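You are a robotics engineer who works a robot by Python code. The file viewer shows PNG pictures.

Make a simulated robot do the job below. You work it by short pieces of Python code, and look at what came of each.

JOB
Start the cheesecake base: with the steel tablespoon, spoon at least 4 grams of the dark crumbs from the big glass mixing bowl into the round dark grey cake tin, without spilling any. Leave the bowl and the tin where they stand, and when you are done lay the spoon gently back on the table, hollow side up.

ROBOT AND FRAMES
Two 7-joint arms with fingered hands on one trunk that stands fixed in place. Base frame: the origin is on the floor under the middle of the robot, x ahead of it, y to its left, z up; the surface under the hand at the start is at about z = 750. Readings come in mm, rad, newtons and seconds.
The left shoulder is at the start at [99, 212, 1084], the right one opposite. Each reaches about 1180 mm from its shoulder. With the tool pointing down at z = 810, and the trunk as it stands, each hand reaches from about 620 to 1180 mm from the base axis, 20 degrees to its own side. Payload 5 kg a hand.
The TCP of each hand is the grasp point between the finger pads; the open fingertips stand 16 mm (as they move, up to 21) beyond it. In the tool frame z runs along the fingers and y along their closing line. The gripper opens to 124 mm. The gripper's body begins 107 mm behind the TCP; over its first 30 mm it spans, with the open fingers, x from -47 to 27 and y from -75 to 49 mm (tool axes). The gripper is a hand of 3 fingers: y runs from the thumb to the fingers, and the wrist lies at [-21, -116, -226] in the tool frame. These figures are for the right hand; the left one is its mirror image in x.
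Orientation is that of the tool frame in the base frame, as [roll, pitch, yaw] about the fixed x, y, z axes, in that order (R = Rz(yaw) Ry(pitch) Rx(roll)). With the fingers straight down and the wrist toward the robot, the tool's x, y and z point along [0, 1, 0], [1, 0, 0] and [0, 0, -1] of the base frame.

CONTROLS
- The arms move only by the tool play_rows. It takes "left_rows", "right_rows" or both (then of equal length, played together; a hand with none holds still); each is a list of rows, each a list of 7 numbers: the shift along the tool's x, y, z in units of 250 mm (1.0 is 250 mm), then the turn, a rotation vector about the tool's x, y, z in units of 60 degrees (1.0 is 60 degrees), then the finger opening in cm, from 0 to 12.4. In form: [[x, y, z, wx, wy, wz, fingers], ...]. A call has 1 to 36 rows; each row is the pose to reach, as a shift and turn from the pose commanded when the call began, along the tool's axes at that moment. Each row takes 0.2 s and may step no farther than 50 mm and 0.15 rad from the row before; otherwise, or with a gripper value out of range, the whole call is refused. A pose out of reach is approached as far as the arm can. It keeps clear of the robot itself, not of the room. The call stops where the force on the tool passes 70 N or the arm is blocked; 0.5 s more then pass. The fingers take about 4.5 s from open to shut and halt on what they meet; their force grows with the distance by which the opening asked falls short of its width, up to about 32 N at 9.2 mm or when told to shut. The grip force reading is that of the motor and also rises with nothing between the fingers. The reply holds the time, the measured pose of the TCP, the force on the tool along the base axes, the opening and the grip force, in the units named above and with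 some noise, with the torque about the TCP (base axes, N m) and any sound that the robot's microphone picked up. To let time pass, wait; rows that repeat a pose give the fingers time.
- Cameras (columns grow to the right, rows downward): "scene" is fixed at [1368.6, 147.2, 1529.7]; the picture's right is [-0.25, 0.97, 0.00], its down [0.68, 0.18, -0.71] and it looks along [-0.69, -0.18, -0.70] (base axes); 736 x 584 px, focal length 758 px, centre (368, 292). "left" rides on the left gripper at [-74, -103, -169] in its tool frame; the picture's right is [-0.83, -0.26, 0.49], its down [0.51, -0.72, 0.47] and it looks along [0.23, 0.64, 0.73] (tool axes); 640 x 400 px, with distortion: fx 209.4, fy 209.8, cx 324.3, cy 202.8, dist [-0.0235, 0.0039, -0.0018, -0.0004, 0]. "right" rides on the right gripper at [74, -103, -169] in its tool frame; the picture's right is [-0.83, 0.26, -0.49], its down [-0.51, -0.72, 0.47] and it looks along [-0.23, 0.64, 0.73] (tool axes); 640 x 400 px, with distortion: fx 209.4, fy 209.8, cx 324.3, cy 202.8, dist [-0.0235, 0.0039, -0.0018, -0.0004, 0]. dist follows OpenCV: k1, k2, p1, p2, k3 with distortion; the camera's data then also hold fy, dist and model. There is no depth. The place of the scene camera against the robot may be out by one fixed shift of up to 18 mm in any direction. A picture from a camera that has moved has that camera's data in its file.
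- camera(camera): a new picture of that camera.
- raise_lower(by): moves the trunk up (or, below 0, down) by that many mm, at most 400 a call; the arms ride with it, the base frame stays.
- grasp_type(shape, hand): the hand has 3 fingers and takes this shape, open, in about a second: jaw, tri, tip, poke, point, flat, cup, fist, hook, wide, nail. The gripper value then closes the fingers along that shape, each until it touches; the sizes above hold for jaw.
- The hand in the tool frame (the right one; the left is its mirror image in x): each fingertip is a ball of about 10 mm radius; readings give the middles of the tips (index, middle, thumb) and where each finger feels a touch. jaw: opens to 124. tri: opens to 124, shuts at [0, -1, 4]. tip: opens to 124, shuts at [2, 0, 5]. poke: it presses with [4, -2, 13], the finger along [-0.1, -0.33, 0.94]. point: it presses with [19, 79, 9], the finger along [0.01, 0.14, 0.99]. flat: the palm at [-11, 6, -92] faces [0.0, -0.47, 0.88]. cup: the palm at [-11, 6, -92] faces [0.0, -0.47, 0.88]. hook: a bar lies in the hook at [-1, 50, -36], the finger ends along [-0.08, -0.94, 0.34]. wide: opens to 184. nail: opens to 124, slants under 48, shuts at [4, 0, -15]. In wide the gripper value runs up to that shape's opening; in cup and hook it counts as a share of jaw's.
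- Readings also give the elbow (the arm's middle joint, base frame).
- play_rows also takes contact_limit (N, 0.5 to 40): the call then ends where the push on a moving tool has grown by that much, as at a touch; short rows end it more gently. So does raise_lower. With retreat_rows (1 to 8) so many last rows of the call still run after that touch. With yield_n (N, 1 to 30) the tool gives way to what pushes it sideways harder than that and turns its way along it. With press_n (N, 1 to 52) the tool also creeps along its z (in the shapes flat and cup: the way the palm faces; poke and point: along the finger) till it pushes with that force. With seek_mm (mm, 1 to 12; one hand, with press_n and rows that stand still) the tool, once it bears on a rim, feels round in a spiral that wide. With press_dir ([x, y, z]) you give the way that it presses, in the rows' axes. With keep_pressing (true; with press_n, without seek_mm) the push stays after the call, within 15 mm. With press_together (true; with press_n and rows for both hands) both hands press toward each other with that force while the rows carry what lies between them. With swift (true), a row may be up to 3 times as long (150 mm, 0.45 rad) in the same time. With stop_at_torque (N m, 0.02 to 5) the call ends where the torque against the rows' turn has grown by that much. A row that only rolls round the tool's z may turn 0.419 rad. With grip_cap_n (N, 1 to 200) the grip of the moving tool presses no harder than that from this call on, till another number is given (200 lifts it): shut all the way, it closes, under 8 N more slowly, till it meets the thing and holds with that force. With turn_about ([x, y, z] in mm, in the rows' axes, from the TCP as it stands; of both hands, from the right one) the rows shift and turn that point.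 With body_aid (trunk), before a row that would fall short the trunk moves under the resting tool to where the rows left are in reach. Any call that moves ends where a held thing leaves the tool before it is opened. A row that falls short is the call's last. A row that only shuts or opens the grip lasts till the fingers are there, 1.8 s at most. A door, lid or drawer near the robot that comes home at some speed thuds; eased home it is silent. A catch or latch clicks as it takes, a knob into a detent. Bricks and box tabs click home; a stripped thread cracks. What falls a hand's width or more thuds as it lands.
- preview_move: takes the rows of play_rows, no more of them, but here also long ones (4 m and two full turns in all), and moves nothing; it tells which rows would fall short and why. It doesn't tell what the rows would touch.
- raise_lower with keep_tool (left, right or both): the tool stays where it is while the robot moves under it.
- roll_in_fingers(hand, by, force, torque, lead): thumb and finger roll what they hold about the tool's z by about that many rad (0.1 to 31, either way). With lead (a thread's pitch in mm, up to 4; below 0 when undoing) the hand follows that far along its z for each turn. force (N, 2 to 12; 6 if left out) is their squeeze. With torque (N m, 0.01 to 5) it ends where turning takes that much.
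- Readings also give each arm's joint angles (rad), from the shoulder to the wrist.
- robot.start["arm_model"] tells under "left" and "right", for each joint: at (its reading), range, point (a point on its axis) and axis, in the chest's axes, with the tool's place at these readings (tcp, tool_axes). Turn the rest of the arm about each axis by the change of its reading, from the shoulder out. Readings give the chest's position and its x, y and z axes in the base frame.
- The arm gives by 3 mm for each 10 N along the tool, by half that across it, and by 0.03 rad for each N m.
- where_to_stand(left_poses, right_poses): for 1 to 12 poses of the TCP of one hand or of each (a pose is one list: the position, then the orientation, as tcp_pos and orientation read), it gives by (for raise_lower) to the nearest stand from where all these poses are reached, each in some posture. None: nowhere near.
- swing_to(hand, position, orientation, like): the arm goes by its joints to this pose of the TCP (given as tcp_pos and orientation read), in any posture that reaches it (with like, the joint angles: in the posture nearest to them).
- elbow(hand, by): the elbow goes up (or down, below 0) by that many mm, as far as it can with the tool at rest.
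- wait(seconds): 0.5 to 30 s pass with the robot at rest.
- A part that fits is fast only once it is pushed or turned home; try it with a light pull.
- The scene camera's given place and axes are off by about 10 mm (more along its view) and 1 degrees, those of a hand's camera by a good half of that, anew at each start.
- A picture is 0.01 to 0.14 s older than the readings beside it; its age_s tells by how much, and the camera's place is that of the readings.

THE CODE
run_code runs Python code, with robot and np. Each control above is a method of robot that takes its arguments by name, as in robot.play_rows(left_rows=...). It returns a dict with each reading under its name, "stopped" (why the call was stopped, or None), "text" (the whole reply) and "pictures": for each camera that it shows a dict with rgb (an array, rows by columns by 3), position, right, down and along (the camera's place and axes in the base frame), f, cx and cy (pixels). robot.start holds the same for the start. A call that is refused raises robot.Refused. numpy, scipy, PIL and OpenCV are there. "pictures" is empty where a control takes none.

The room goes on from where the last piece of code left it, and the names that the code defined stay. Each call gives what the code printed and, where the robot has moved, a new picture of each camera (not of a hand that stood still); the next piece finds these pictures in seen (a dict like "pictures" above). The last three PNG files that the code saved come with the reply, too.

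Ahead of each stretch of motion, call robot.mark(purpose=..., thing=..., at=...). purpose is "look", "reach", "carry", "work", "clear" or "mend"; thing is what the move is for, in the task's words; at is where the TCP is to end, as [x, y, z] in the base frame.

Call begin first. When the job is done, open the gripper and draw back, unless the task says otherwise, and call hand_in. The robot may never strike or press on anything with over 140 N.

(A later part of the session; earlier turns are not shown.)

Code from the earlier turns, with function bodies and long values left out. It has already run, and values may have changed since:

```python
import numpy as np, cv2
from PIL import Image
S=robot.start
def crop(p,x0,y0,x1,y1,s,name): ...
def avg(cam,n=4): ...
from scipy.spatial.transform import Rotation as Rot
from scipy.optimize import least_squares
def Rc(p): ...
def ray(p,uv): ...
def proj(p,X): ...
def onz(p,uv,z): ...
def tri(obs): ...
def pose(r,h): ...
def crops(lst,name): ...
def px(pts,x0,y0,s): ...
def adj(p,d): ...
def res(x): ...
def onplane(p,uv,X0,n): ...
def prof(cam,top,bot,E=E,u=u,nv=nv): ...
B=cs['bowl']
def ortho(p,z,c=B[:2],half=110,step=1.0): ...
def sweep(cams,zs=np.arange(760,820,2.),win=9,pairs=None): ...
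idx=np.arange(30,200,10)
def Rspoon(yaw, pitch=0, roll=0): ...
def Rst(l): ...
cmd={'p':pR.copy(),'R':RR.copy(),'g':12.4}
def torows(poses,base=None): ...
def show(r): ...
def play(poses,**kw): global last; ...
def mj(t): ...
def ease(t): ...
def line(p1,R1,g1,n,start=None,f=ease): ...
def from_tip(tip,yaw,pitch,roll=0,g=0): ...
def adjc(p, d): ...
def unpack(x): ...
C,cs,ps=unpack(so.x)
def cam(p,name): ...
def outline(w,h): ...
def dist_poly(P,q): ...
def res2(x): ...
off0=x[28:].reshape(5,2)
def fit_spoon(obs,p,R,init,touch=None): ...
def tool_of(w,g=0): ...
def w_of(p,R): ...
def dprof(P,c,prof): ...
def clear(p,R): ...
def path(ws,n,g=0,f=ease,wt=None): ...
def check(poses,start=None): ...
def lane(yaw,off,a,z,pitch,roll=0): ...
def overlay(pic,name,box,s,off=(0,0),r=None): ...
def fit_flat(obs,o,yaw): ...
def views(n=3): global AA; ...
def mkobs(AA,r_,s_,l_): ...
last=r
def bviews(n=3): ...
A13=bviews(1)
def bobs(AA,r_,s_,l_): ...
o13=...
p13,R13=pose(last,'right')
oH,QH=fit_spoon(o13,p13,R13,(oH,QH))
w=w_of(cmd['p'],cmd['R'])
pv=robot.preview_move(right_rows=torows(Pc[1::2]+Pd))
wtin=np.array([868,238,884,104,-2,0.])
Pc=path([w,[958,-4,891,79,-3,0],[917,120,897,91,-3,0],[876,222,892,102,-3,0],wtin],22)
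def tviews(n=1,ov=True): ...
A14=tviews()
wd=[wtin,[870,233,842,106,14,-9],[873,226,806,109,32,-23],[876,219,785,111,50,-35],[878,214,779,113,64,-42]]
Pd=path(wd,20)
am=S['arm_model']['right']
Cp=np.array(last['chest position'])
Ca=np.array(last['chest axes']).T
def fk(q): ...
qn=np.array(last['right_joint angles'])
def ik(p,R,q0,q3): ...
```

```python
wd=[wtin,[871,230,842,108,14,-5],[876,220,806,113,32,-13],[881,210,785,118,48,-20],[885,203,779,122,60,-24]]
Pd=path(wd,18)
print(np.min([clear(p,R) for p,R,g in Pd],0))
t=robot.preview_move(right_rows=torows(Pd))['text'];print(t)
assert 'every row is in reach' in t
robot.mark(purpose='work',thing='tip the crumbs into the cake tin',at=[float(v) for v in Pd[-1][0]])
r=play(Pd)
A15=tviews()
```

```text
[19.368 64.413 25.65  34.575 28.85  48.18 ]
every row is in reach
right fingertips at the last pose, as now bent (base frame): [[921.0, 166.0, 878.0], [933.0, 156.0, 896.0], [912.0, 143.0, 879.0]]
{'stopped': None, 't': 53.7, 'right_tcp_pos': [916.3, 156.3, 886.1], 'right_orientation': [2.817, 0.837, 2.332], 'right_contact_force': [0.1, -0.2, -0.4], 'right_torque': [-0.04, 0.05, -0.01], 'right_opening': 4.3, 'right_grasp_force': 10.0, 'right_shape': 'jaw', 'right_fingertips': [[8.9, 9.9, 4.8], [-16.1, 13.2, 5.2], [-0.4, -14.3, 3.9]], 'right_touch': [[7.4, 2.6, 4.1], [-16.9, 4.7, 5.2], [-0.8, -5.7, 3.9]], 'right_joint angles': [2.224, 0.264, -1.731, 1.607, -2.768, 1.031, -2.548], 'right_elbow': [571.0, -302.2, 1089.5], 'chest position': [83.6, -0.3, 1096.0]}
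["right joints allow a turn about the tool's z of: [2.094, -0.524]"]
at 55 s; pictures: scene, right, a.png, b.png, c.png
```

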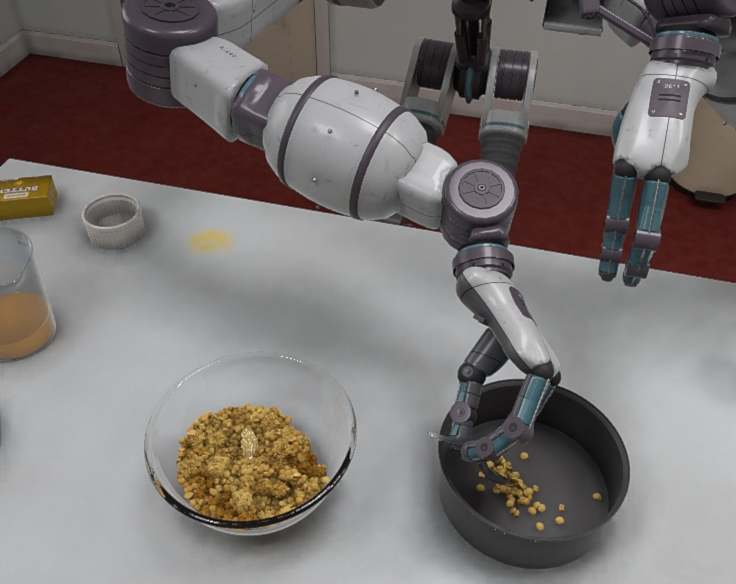

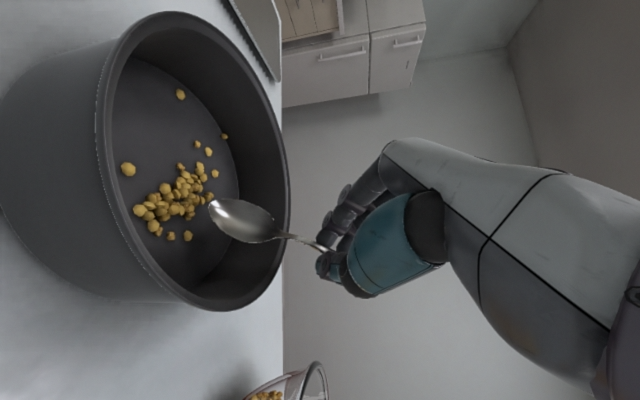

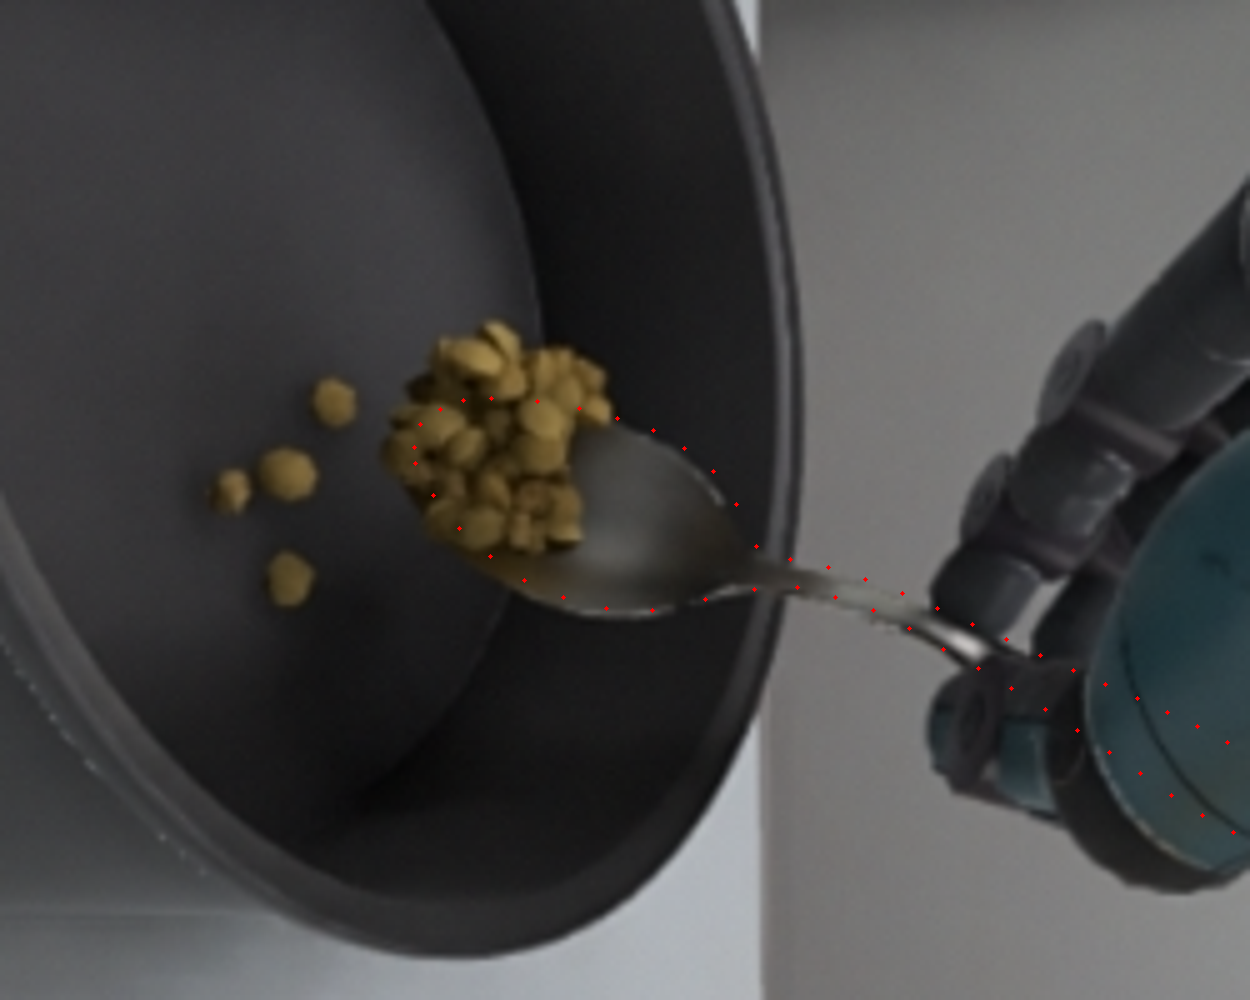

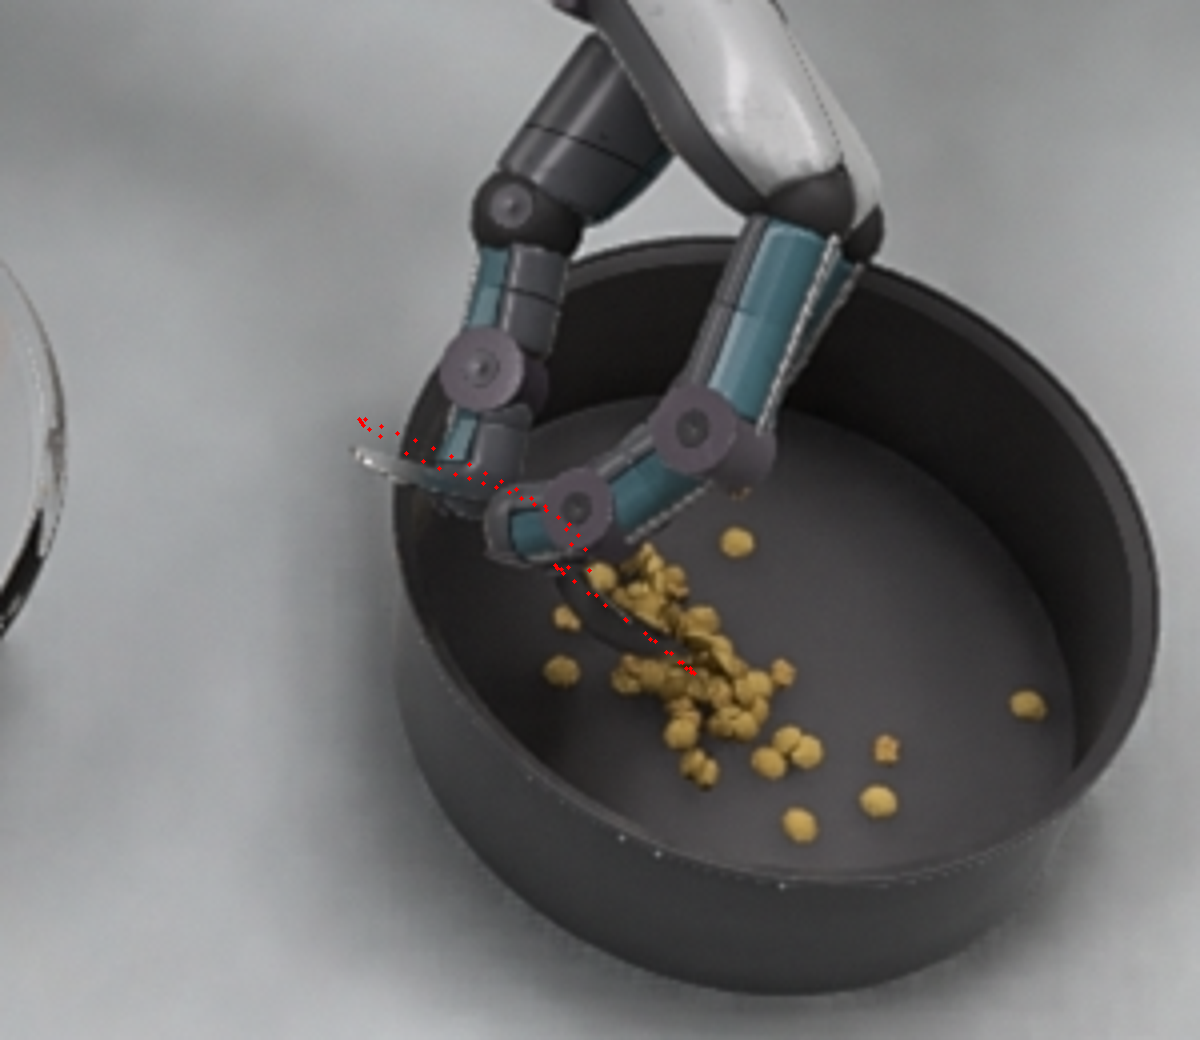

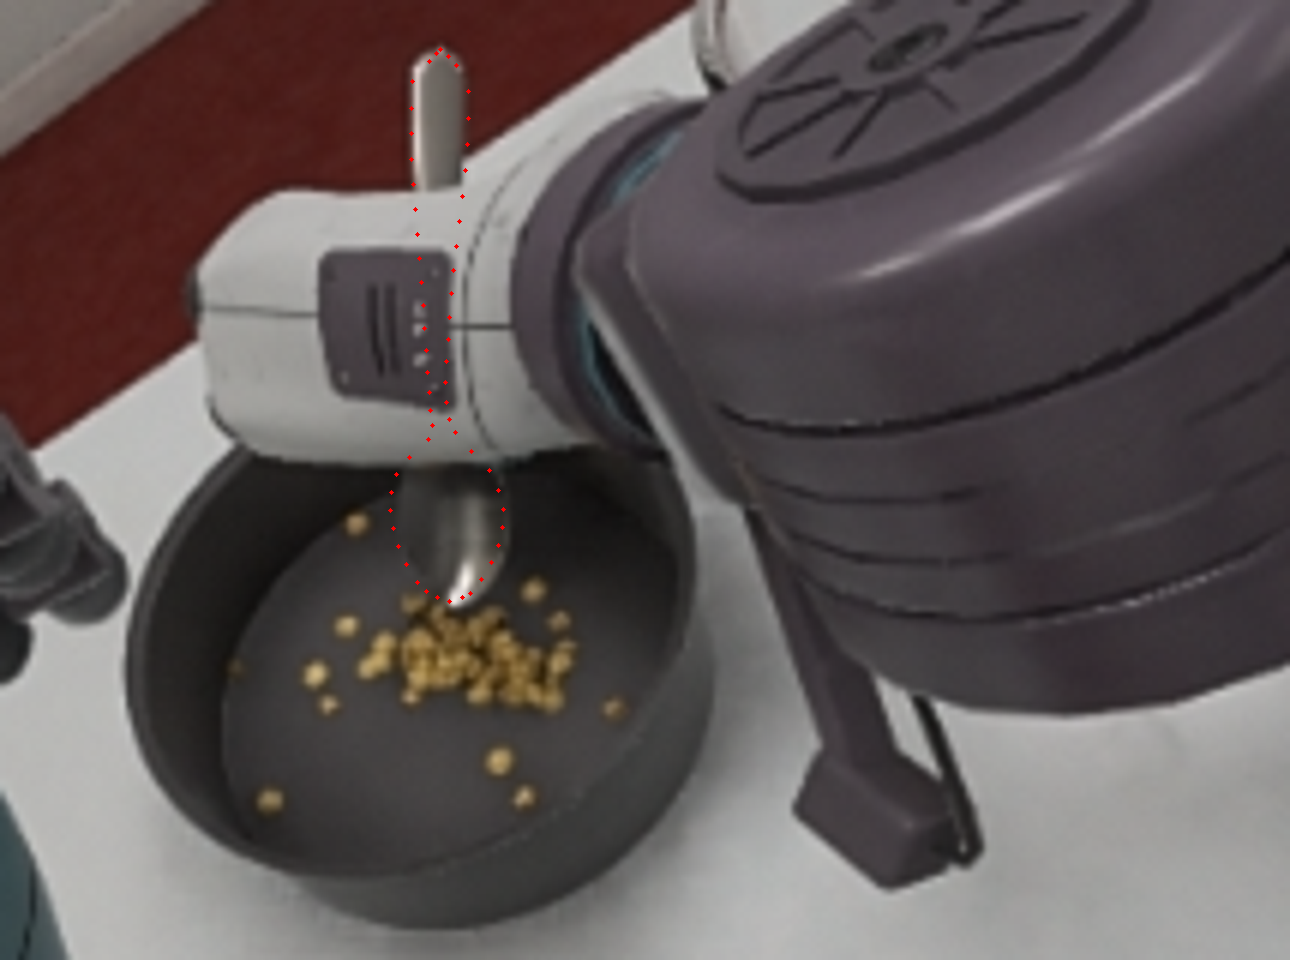

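```python
cams2=[cam(A14['left'],'left'),cam(seen['scene'],'scene'),cam(A13['right'],'right'),cam(A14['right'],'right')]
H2,Q2=sweep(cams2,win=7)
print('y   ',' '.join('%4d'%v for v in (B[1]+110-idx).round()))
for i in idx: print('%4d'%round(B[0]+110-i),' '.join('%4d'%H2[i,j] if Q2[i,j]>.25 else '   .' for j in idx))
Image.fromarray(np.vstack([np.hstack([ortho(c,788.,step=.35) for c in cams2[:2]]),np.hstack([ortho(c,788.,step=.35) for c in cams2[2:]])])).save('b.png')
overlay(seen['right'],'right',(100,70,380,320),5,off0[3]).save('a.png')
```

```text
y       1   -9  -19  -29  -39  -49  -59  -69  -79  -89  -99 -109 -119 -129 -139 -149 -159
1015    .    .    .    .    .    .    .    .  796  794  792  792    .    .    .    .    .
1005    .    .    .    .  800  800  798  796  796  794  792  792  794  790    .    .    .
 995    .    .    .  796  806  786  800  798  798  794  794  792  794  792  790    .    .
 985    .    .  796  796  794  788  792  794  798  788  788  792  790  792  792  788    .
 975    .  796  796  778  786  818  792  792  786  788  786  792  792  792  792  790    .
 965    .  796  794  788  790  790  790  788  784  784  784  798  794  794  794  792    .
 955    .  798  794  792  790  788  788  788  784  784  784  798  798  796  796  796    .
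 945    .  794  792  792  788  788  786  784  784  784  784  794  794  800  800  800    .
 935    .  794  792  788  788  788  786  784  784  782  784  784  794  798  800  802    .
 925    .    .  788  788  788  788  788  786  784  776  772  772  772  800  802    .    .
 915    .    .    .  782  782  788  790    .  782  776  774  774  774  798    .    .    .
 905    .    .    .  782  784  788  790  792  788  778  776  776  776    .    .    .  804
 895    .    .    .    .  784  786  790  790  788  784  780  780    .    .    .    .    .
 885    .    .    .    .    .    .  782    .    .    .    .    .    .    .  798    .    .
 875    .    .    .    .    .    .    .    .    .    .    .  794  794    .    .    .    .
 865    .    .    .    .    .    .    .    .    .    .    .    .    .    .    .    .    .
 855    .    .    .    .    .    .    .    .    .    .    .    .    .    .    .    .    .
at 55 s; pictures: b.png, a.png
```

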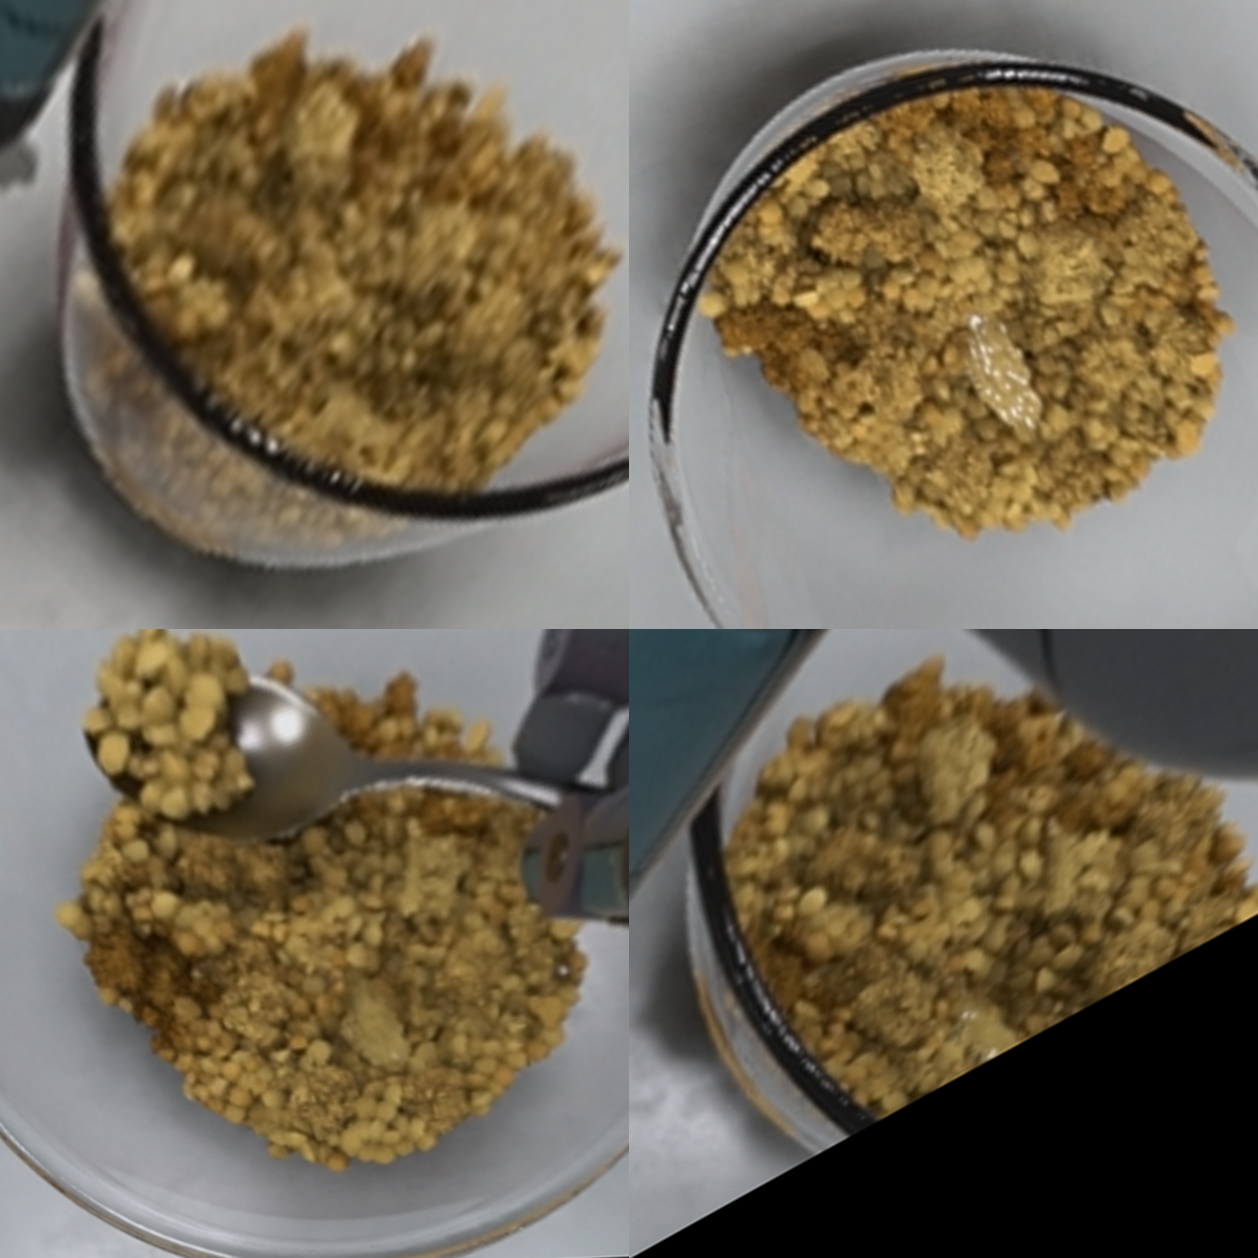

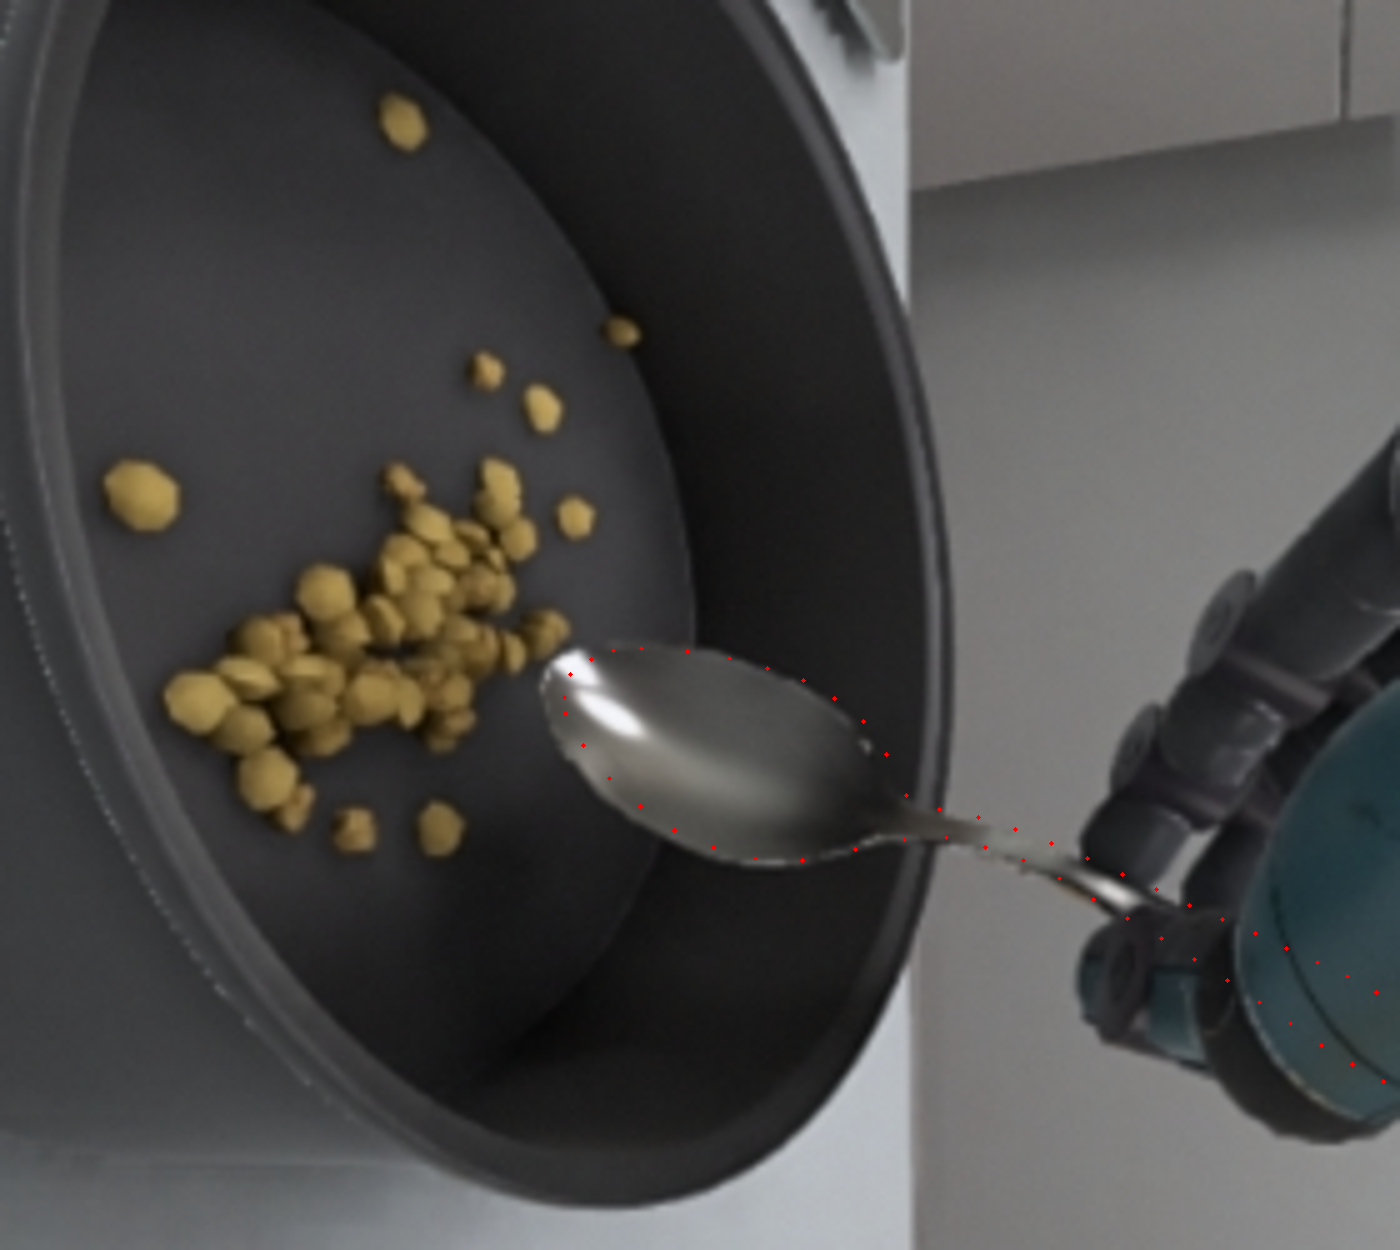

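```python
o15=[(cam(seen['right'],'right'),px([(541,690),(565,652),(630,641),(700,648),(770,672),(830,708),(880,770),(915,806),(975,820),(1110,872),(1090,908),(940,838),(890,838),(830,860),(760,866),(690,848),(620,805),(565,752)],100,70,5),off0[3],.6),
(C['left'],px([(440,46),(412,80),(412,130),(415,180),(465,80),(464,130),(460,180),(452,608),(490,575),(508,520),(500,478)],300,100,6),off0[4],.6),
(C['scene'],px([(352,452)],340,320,4),off0[0]+[0,2],1.)]
p15,R15=pose(last,'right')
oH13,QH13=oH.copy(),QH.copy()
oH,QH=fit_spoon(o15,p15,R15,(oH,QH))
w=w_of(cmd['p'],cmd['R']);print(w)
Y2,OF2=84,13
wpre=lane(Y2,OF2,-32,812,51)
P=path([w,[889,185,835,117,55,-20],[903,125,880,107,48,-12],[925,20,886,94,46,-4],[943,-90,862,86,49,0],wpre],24)
check(P)
t=robot.preview_move(right_rows=torows(P))['text'];print(t)
assert 'every row is in reach' in t and np.min([clear(p,R) for p,R,g in P],0).min()>15
robot.mark(purpose='carry',thing='steel tablespoon to the glass mixing bowl',at=[float(v) for v in P[-1][0]])
r=play(P)
A16=bviews(1)
```

```text
shift [ 1.09  -0.578  1.91 ] rot deg [ 0.373 -3.465  1.892] [-0.402 -0.208 -0.392 -1.249 -0.136  0.056] 13.09204700802789 39
[877.475 202.626 779.695 127.824  57.458 -18.647]
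[878. 202. 782. 127.  57. -19.] step 2 0.005 [108. 101.  28.  51.  32.  48.]
[879. 201. 787. 126.  57. -19.] step 6 0.015 [110. 102.  34.  56.  37.  46.]
[881. 199. 797. 125.  57. -19.] step 10 0.026 [113. 103.  37.  65.  47.  44.]
[883. 196. 809. 122.  56. -20.] step 13 0.037 [116. 105.  38.  76.  59.  43.]
[886. 191. 823. 120.  56. -20.] step 15 0.046 [119. 106.  40.  88.  72.  43.]
[889. 184. 836. 117.  55. -20.] step 16 0.050 [114. 107.  43. 100.  86.  46.]
[893. 174. 849. 114.  53. -19.] step 18 0.063 [107. 108.  46. 113.  99.  51.]
[896. 160. 863. 112.  51. -17.] step 22 0.084 [ 99. 108.  50. 127. 113.  61.]
[899. 142. 875. 109.  49. -14.] step 24 0.094 [ 87. 108.  54. 141. 124.  73.]
[904. 122. 880. 107.  48. -12.] step 23 0.088 [ 73. 108.  58. 154. 130.  79.]
[909. 100. 883. 103.  47. -10.] step 25 0.087 [ 58. 107.  65. 167. 132.  88.]
[914.  75. 884. 100.  47.  -8.] step 27 0.089 [ 45. 111.  80. 184. 134. 100.]
[919.  49. 886.  97.  46.  -6.] step 28 0.083 [ 36. 121. 100. 203. 135. 117.]
[925.  22. 886.  94.  46.  -4.] step 27 0.070 [ 35. 134. 122. 216. 136. 135.]
[929.  -6. 885.  92.  46.  -3.] step 28 0.060 [ 50. 142. 146. 220. 134. 156.]
[934. -35. 880.  90.  47.  -2.] step 29 0.055 [ 72. 127. 172. 222. 130. 179.]
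[938. -61. 874.  88.  48.  -1.] step 25 0.046 [ 94. 110. 194. 223. 124. 199.]
[941. -81. 867.  87.  49.  -0.] step 19 0.034 [ 79.  97. 212. 221. 117. 214.]
[944. -93. 859.  86.  49.   0.] step 13 0.022 [ 65.  88. 223. 218. 109. 223.]
[ 945. -101.  847.   85.   50.    0.] step 14 0.016 [ 52.  74. 229. 209.  96. 226.]
[ 946. -107.  833.   85.   50.    0.] step 14 0.012 [ 41.  60. 234. 198.  82. 228.]
[ 947. -110.  821.   84.   51.    0.] step 11 0.009 [ 34.  49. 237. 189.  71. 229.]
[ 947. -112.  814.   84.   51.    0.] step 7 0.005 [ 31.  42. 238. 184.  64. 229.]
[ 947. -112.  812.   84.   51.    0.] step 2 0.002 [ 30.  40. 239. 182.  62. 229.]
every row is in reach
right fingertips at the last pose, as now bent (base frame): [[954.0, -183.0, 902.0], [955.0, -202.0, 918.0], [929.0, -188.0, 907.0]]
{'stopped': None, 't': 60.3, 'right_tcp_pos': [942.6, -185.5, 910.4], 'right_orientation': [3.07, 0.715, 1.479], 'right_contact_force': [-0.1, 0.2, -0.2], 'right_torque': [-0.04, -0.01, 0.01], 'right_opening': 3.4, 'right_grasp_force': 10.3, 'right_shape': 'jaw', 'right_fingertips': [[8.1, 9.3, 4.8], [-15.4, 12.3, 4.5], [-0.4, -14.3, 3.9]], 'right_touch': [[7.6, 2.9, 3.9], [-15.8, 5.6, 5.2], [-0.5, -5.7, 3.7]], 'right_joint angles': [2.316, 0.45, -1.742, 1.428, -2.405, 1.618, -2.335], 'right_elbow': [544.6, -387.1, 1128.6], 'chest position': [83.3, 0.5, 1097.6]}
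["right joints allow a turn about the tool's z of: [1.571, -0.698]"]
at 60 s; pictures: scene, right, a.png, b.png, c.png
```

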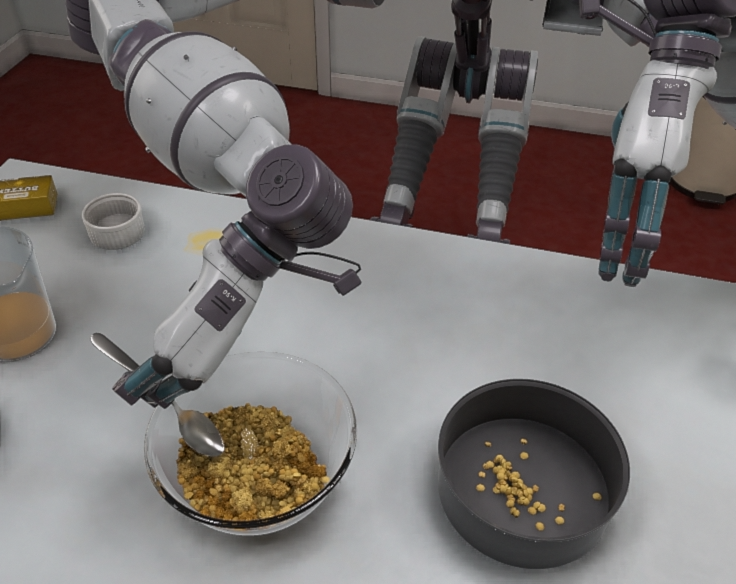

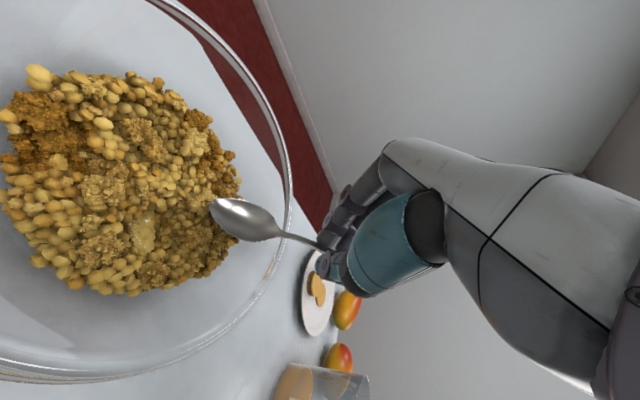

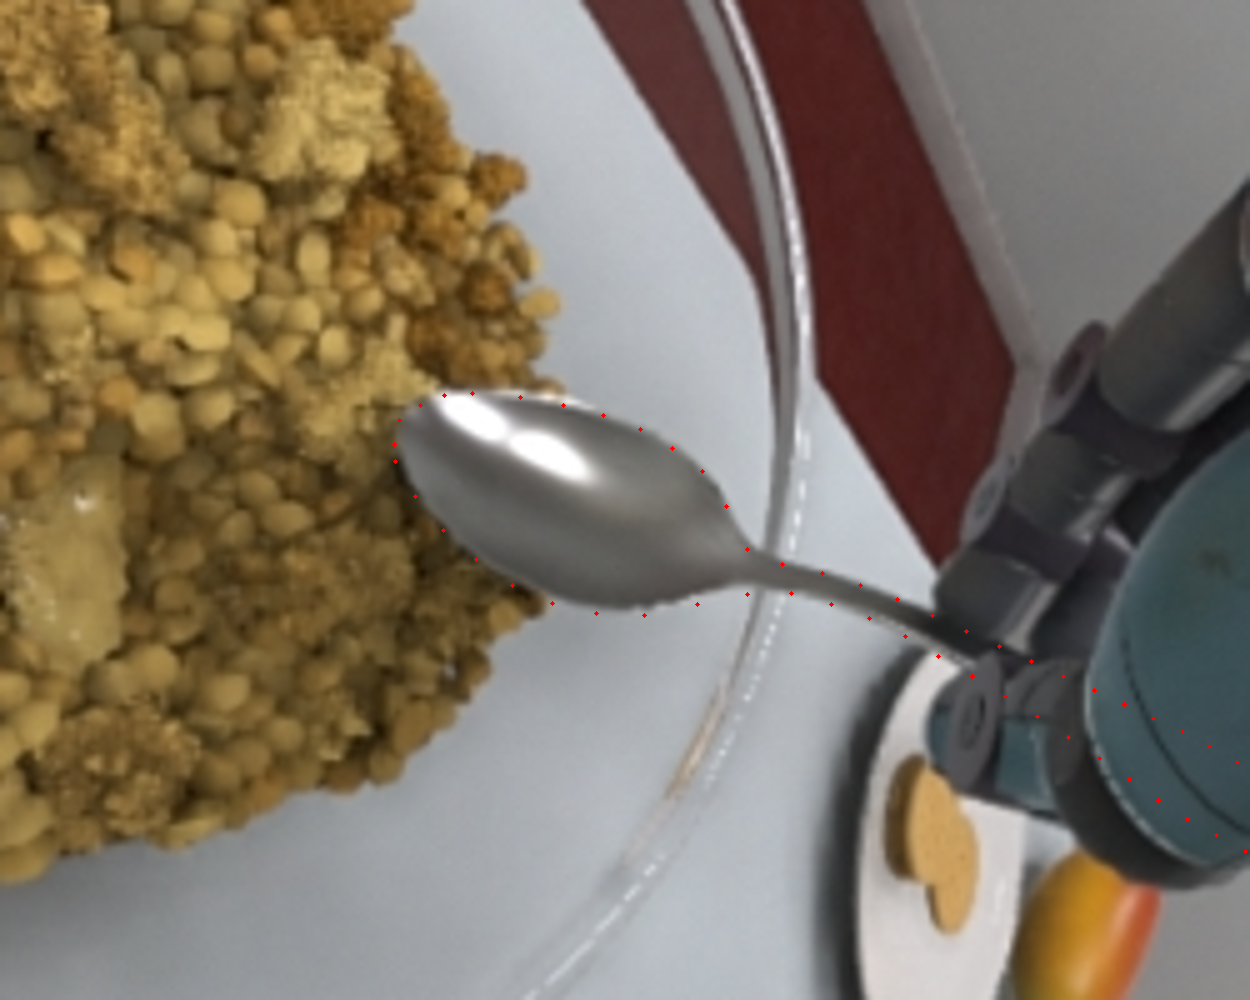

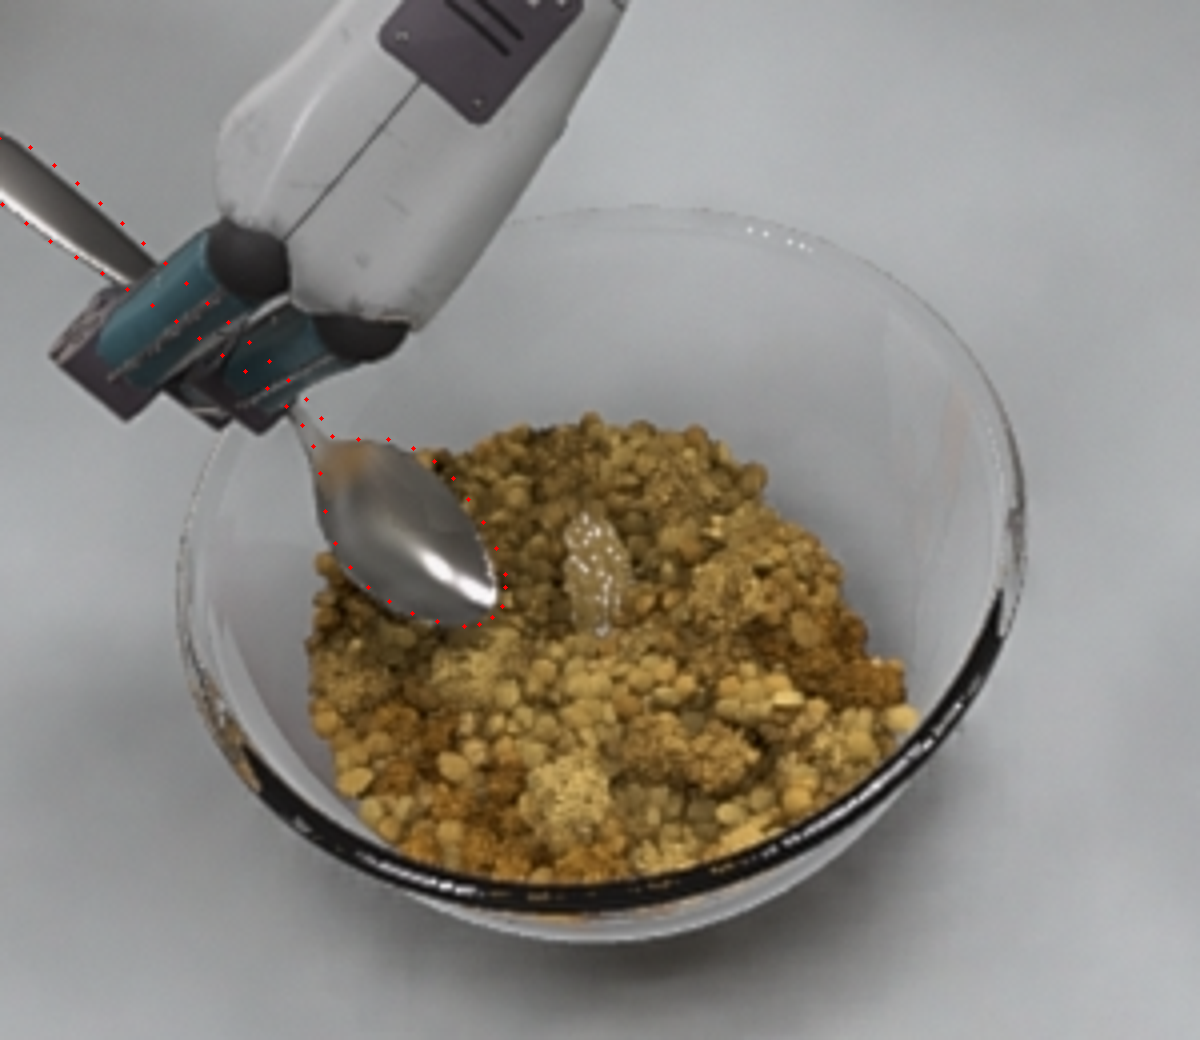

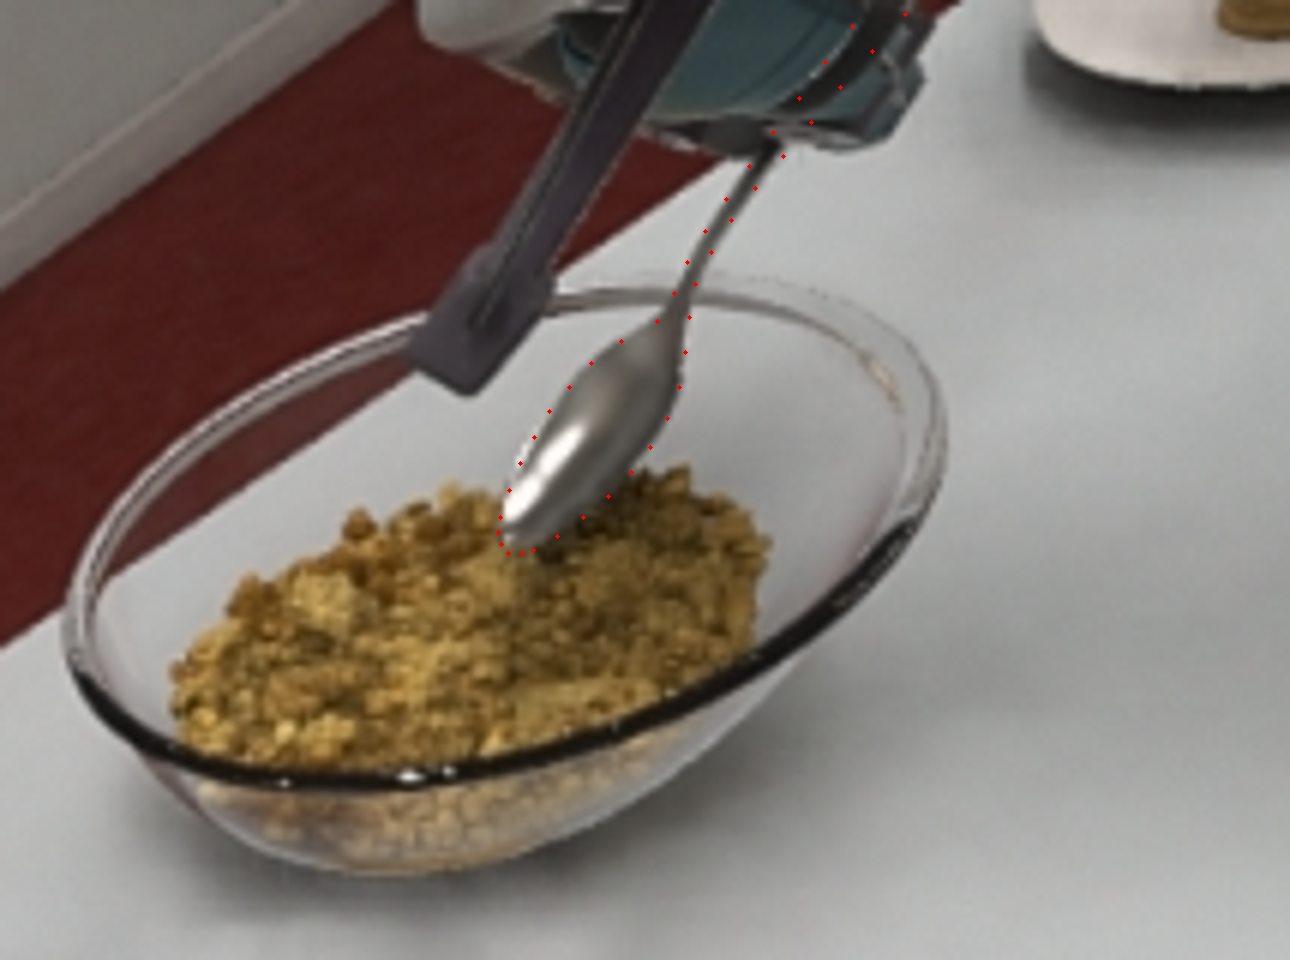

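```python
def trap(t,a=.12):
    v=1/(1-a)
    return v*t*t/(2*a) if t<a else (1-v*(1-t)**2/(2*a) if t>1-a else v*(t-a/2))
w=w_of(cmd['p'],cmd['R'])
L=lambda a,z,p,of=OF2: lane(Y2,of,a,z,p)
ws=[w,L(-12,785,50),L(8,770,47),L(30,766.5,41),L(50,771,34),L(63,779,29),L(71,791,24.5),L(74,808,19),L(74,828,13),L(71,851,5.5,11),L(63,880,-2,8)]
P=path(ws,36,f=trap,wt=[26.,25,26,26,22,22,22,21,22,24])
check(P)
assert np.min([clear(p,R) for p,R,g in P],0)[:2].min()>5
t=robot.preview_move(right_rows=torows(P))['text'];assert 'every row is in reach' in t
robot.mark(purpose='work',thing='scoop crumbs from the glass mixing bowl',at=[float(v) for v in P[-1][0]])
r=play(P)
A17=bviews(1)
```

```text
[ 947. -112.  811.   84.   51.    0.] step 1 0.000 [ 30.  39. 238. 181.  61. 228.]
[ 947. -110.  808.   84.   51.    0.] step 4 0.000 [ 31.  36. 237. 177.  58. 226.]
[ 948. -107.  803.   84.   51.    0.] step 6 0.002 [ 32.  32. 234. 172.  52. 223.]
[ 948. -102.  796.   84.   51.    0.] step 8 0.004 [ 35.  26. 230. 164.  46. 219.]
[949. -96. 789.  84.  50.   0.] step 9 0.007 [ 32.  22. 226. 156.  39. 215.]
[949. -91. 783.  84.  50.   0.] step 8 0.008 [ 26.  20. 221. 150.  33. 211.]
[950. -85. 777.  84.  49.   0.] step 8 0.013 [ 20.  18. 216. 144.  27. 209.]
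[951. -79. 773.  84.  48.   0.] step 7 0.017 [ 15.  14. 211. 139.  23. 207.]
[951. -73. 770.  84.  47.   0.] step 6 0.020 [ 13.  13. 205. 137.  20. 207.]
[952. -67. 768.  84.  46.   0.] step 5 0.025 [ 11.  13. 199. 136.  18. 207.]
[953. -60. 767.  84.  44.   0.] step 5 0.031 [ 10.  13. 193. 136.  17. 210.]
[953. -54. 767.  84.  42.   0.] step 5 0.033 [  9.  15. 188. 137.  16. 213.]
[954. -48. 767.  84.  40.   0.] step 4 0.033 [  9.  16. 182. 138.  16. 216.]
[955. -42. 768.  84.  38.   0.] step 4 0.036 [ 10.  18. 177. 141.  17. 220.]
[955. -36. 769.  84.  36.   0.] step 3 0.036 [ 11.  19. 171. 144.  19. 223.]
[956. -31. 771.  84.  34.   0.] step 3 0.034 [ 12.  20. 167. 147.  21. 223.]
[956. -26. 773.  84.  32.   0.] step 3 0.031 [ 10.  21. 162. 150.  23. 224.]
[957. -22. 776.  84.  31.   0.] step 2 0.029 [ 10.  22. 158. 153.  25. 224.]
[957. -18. 779.  84.  29.   0.] step 2 0.028 [  8.  23. 155. 157.  28. 225.]
[957. -15. 783.  84.  27.   0.] step 2 0.026 [  8.  24. 152. 162.  31. 225.]
[958. -12. 787.  84.  26.   0.] step 2 0.026 [  8.  25. 149. 166.  35. 226.]
[958. -10. 792.  84.  24.   0.] step 2 0.028 [  8.  25. 146. 172.  39. 228.]
[958.  -8. 797.  84.  23.   0.] step 2 0.031 [  7.  25. 144. 179.  44. 231.]
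[958.  -7. 803.  84.  21.   0.] step 2 0.033 [  7.  25. 142. 187.  49. 235.]
[958.  -7. 809.  84.  19.   0.] step 3 0.034 [  7.  25. 141. 195.  55. 239.]
[958.  -7. 816.  84.  17.   0.] step 3 0.036 [  7.  24. 141. 204.  60. 245.]
[958.  -7. 823.  84.  15.   0.] step 3 0.037 [  7.  24. 141. 213.  67. 250.]
[958.  -7. 830.  84.  12.   0.] step 3 0.040 [  7.  24. 141. 222.  73. 257.]
[957.  -8. 838.  84.  10.   0.] step 3 0.044 [  7.  24. 143. 232.  79. 265.]
[956.  -9. 846.  84.   7.   0.] step 3 0.046 [  6.  24. 144. 241.  86. 273.]
[955. -10. 854.  84.   5.   0.] step 4 0.043 [  6.  24. 147. 246.  92. 282.]
[954. -12. 863.  84.   2.   0.] step 4 0.041 [  8.  25. 151. 249. 100. 290.]
[953. -14. 870.  84.   0.   0.] step 4 0.033 [ 10.  25. 154. 252. 106. 297.]
[953. -16. 876.  84.  -1.   0.] step 3 0.023 [ 11.  25. 157. 254. 109. 303.]
[952. -17. 879.  84.  -2.   0.] step 2 0.014 [ 12.  25. 159. 255. 110. 306.]
[952. -17. 880.  84.  -2.   0.] step 1 0.004 [ 13.  25. 160. 255. 110. 307.]
{'stopped': None, 't': 67.9, 'right_tcp_pos': [942.5, -140.5, 880.1], 'right_orientation': [3.061, -0.209, 1.472], 'right_contact_force': [0.0, 0.5, -0.8], 'right_torque': [-0.04, -0.04, -0.01], 'right_opening': 5.4, 'right_grasp_force': 9.8, 'right_shape': 'jaw', 'right_fingertips': [[8.7, 10.8, 4.3], [-15.4, 12.3, 4.5], [0.9, -14.2, 3.8]], 'right_touch': [[7.4, 2.5, 3.5], [-16.2, 4.8, 4.0], [-0.2, -6.6, 3.5]], 'right_joint angles': [2.091, 0.71, -1.403, 1.562, -2.176, 1.107, -2.023], 'right_elbow': [483.6, -496.9, 1047.6], 'chest position': [83.4, 0.7, 1097.5]}
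["right joints allow a turn about the tool's z of: [2.443, -0.524]"]
at 68 s; pictures: scene, right, a.png, b.png, c.png
```

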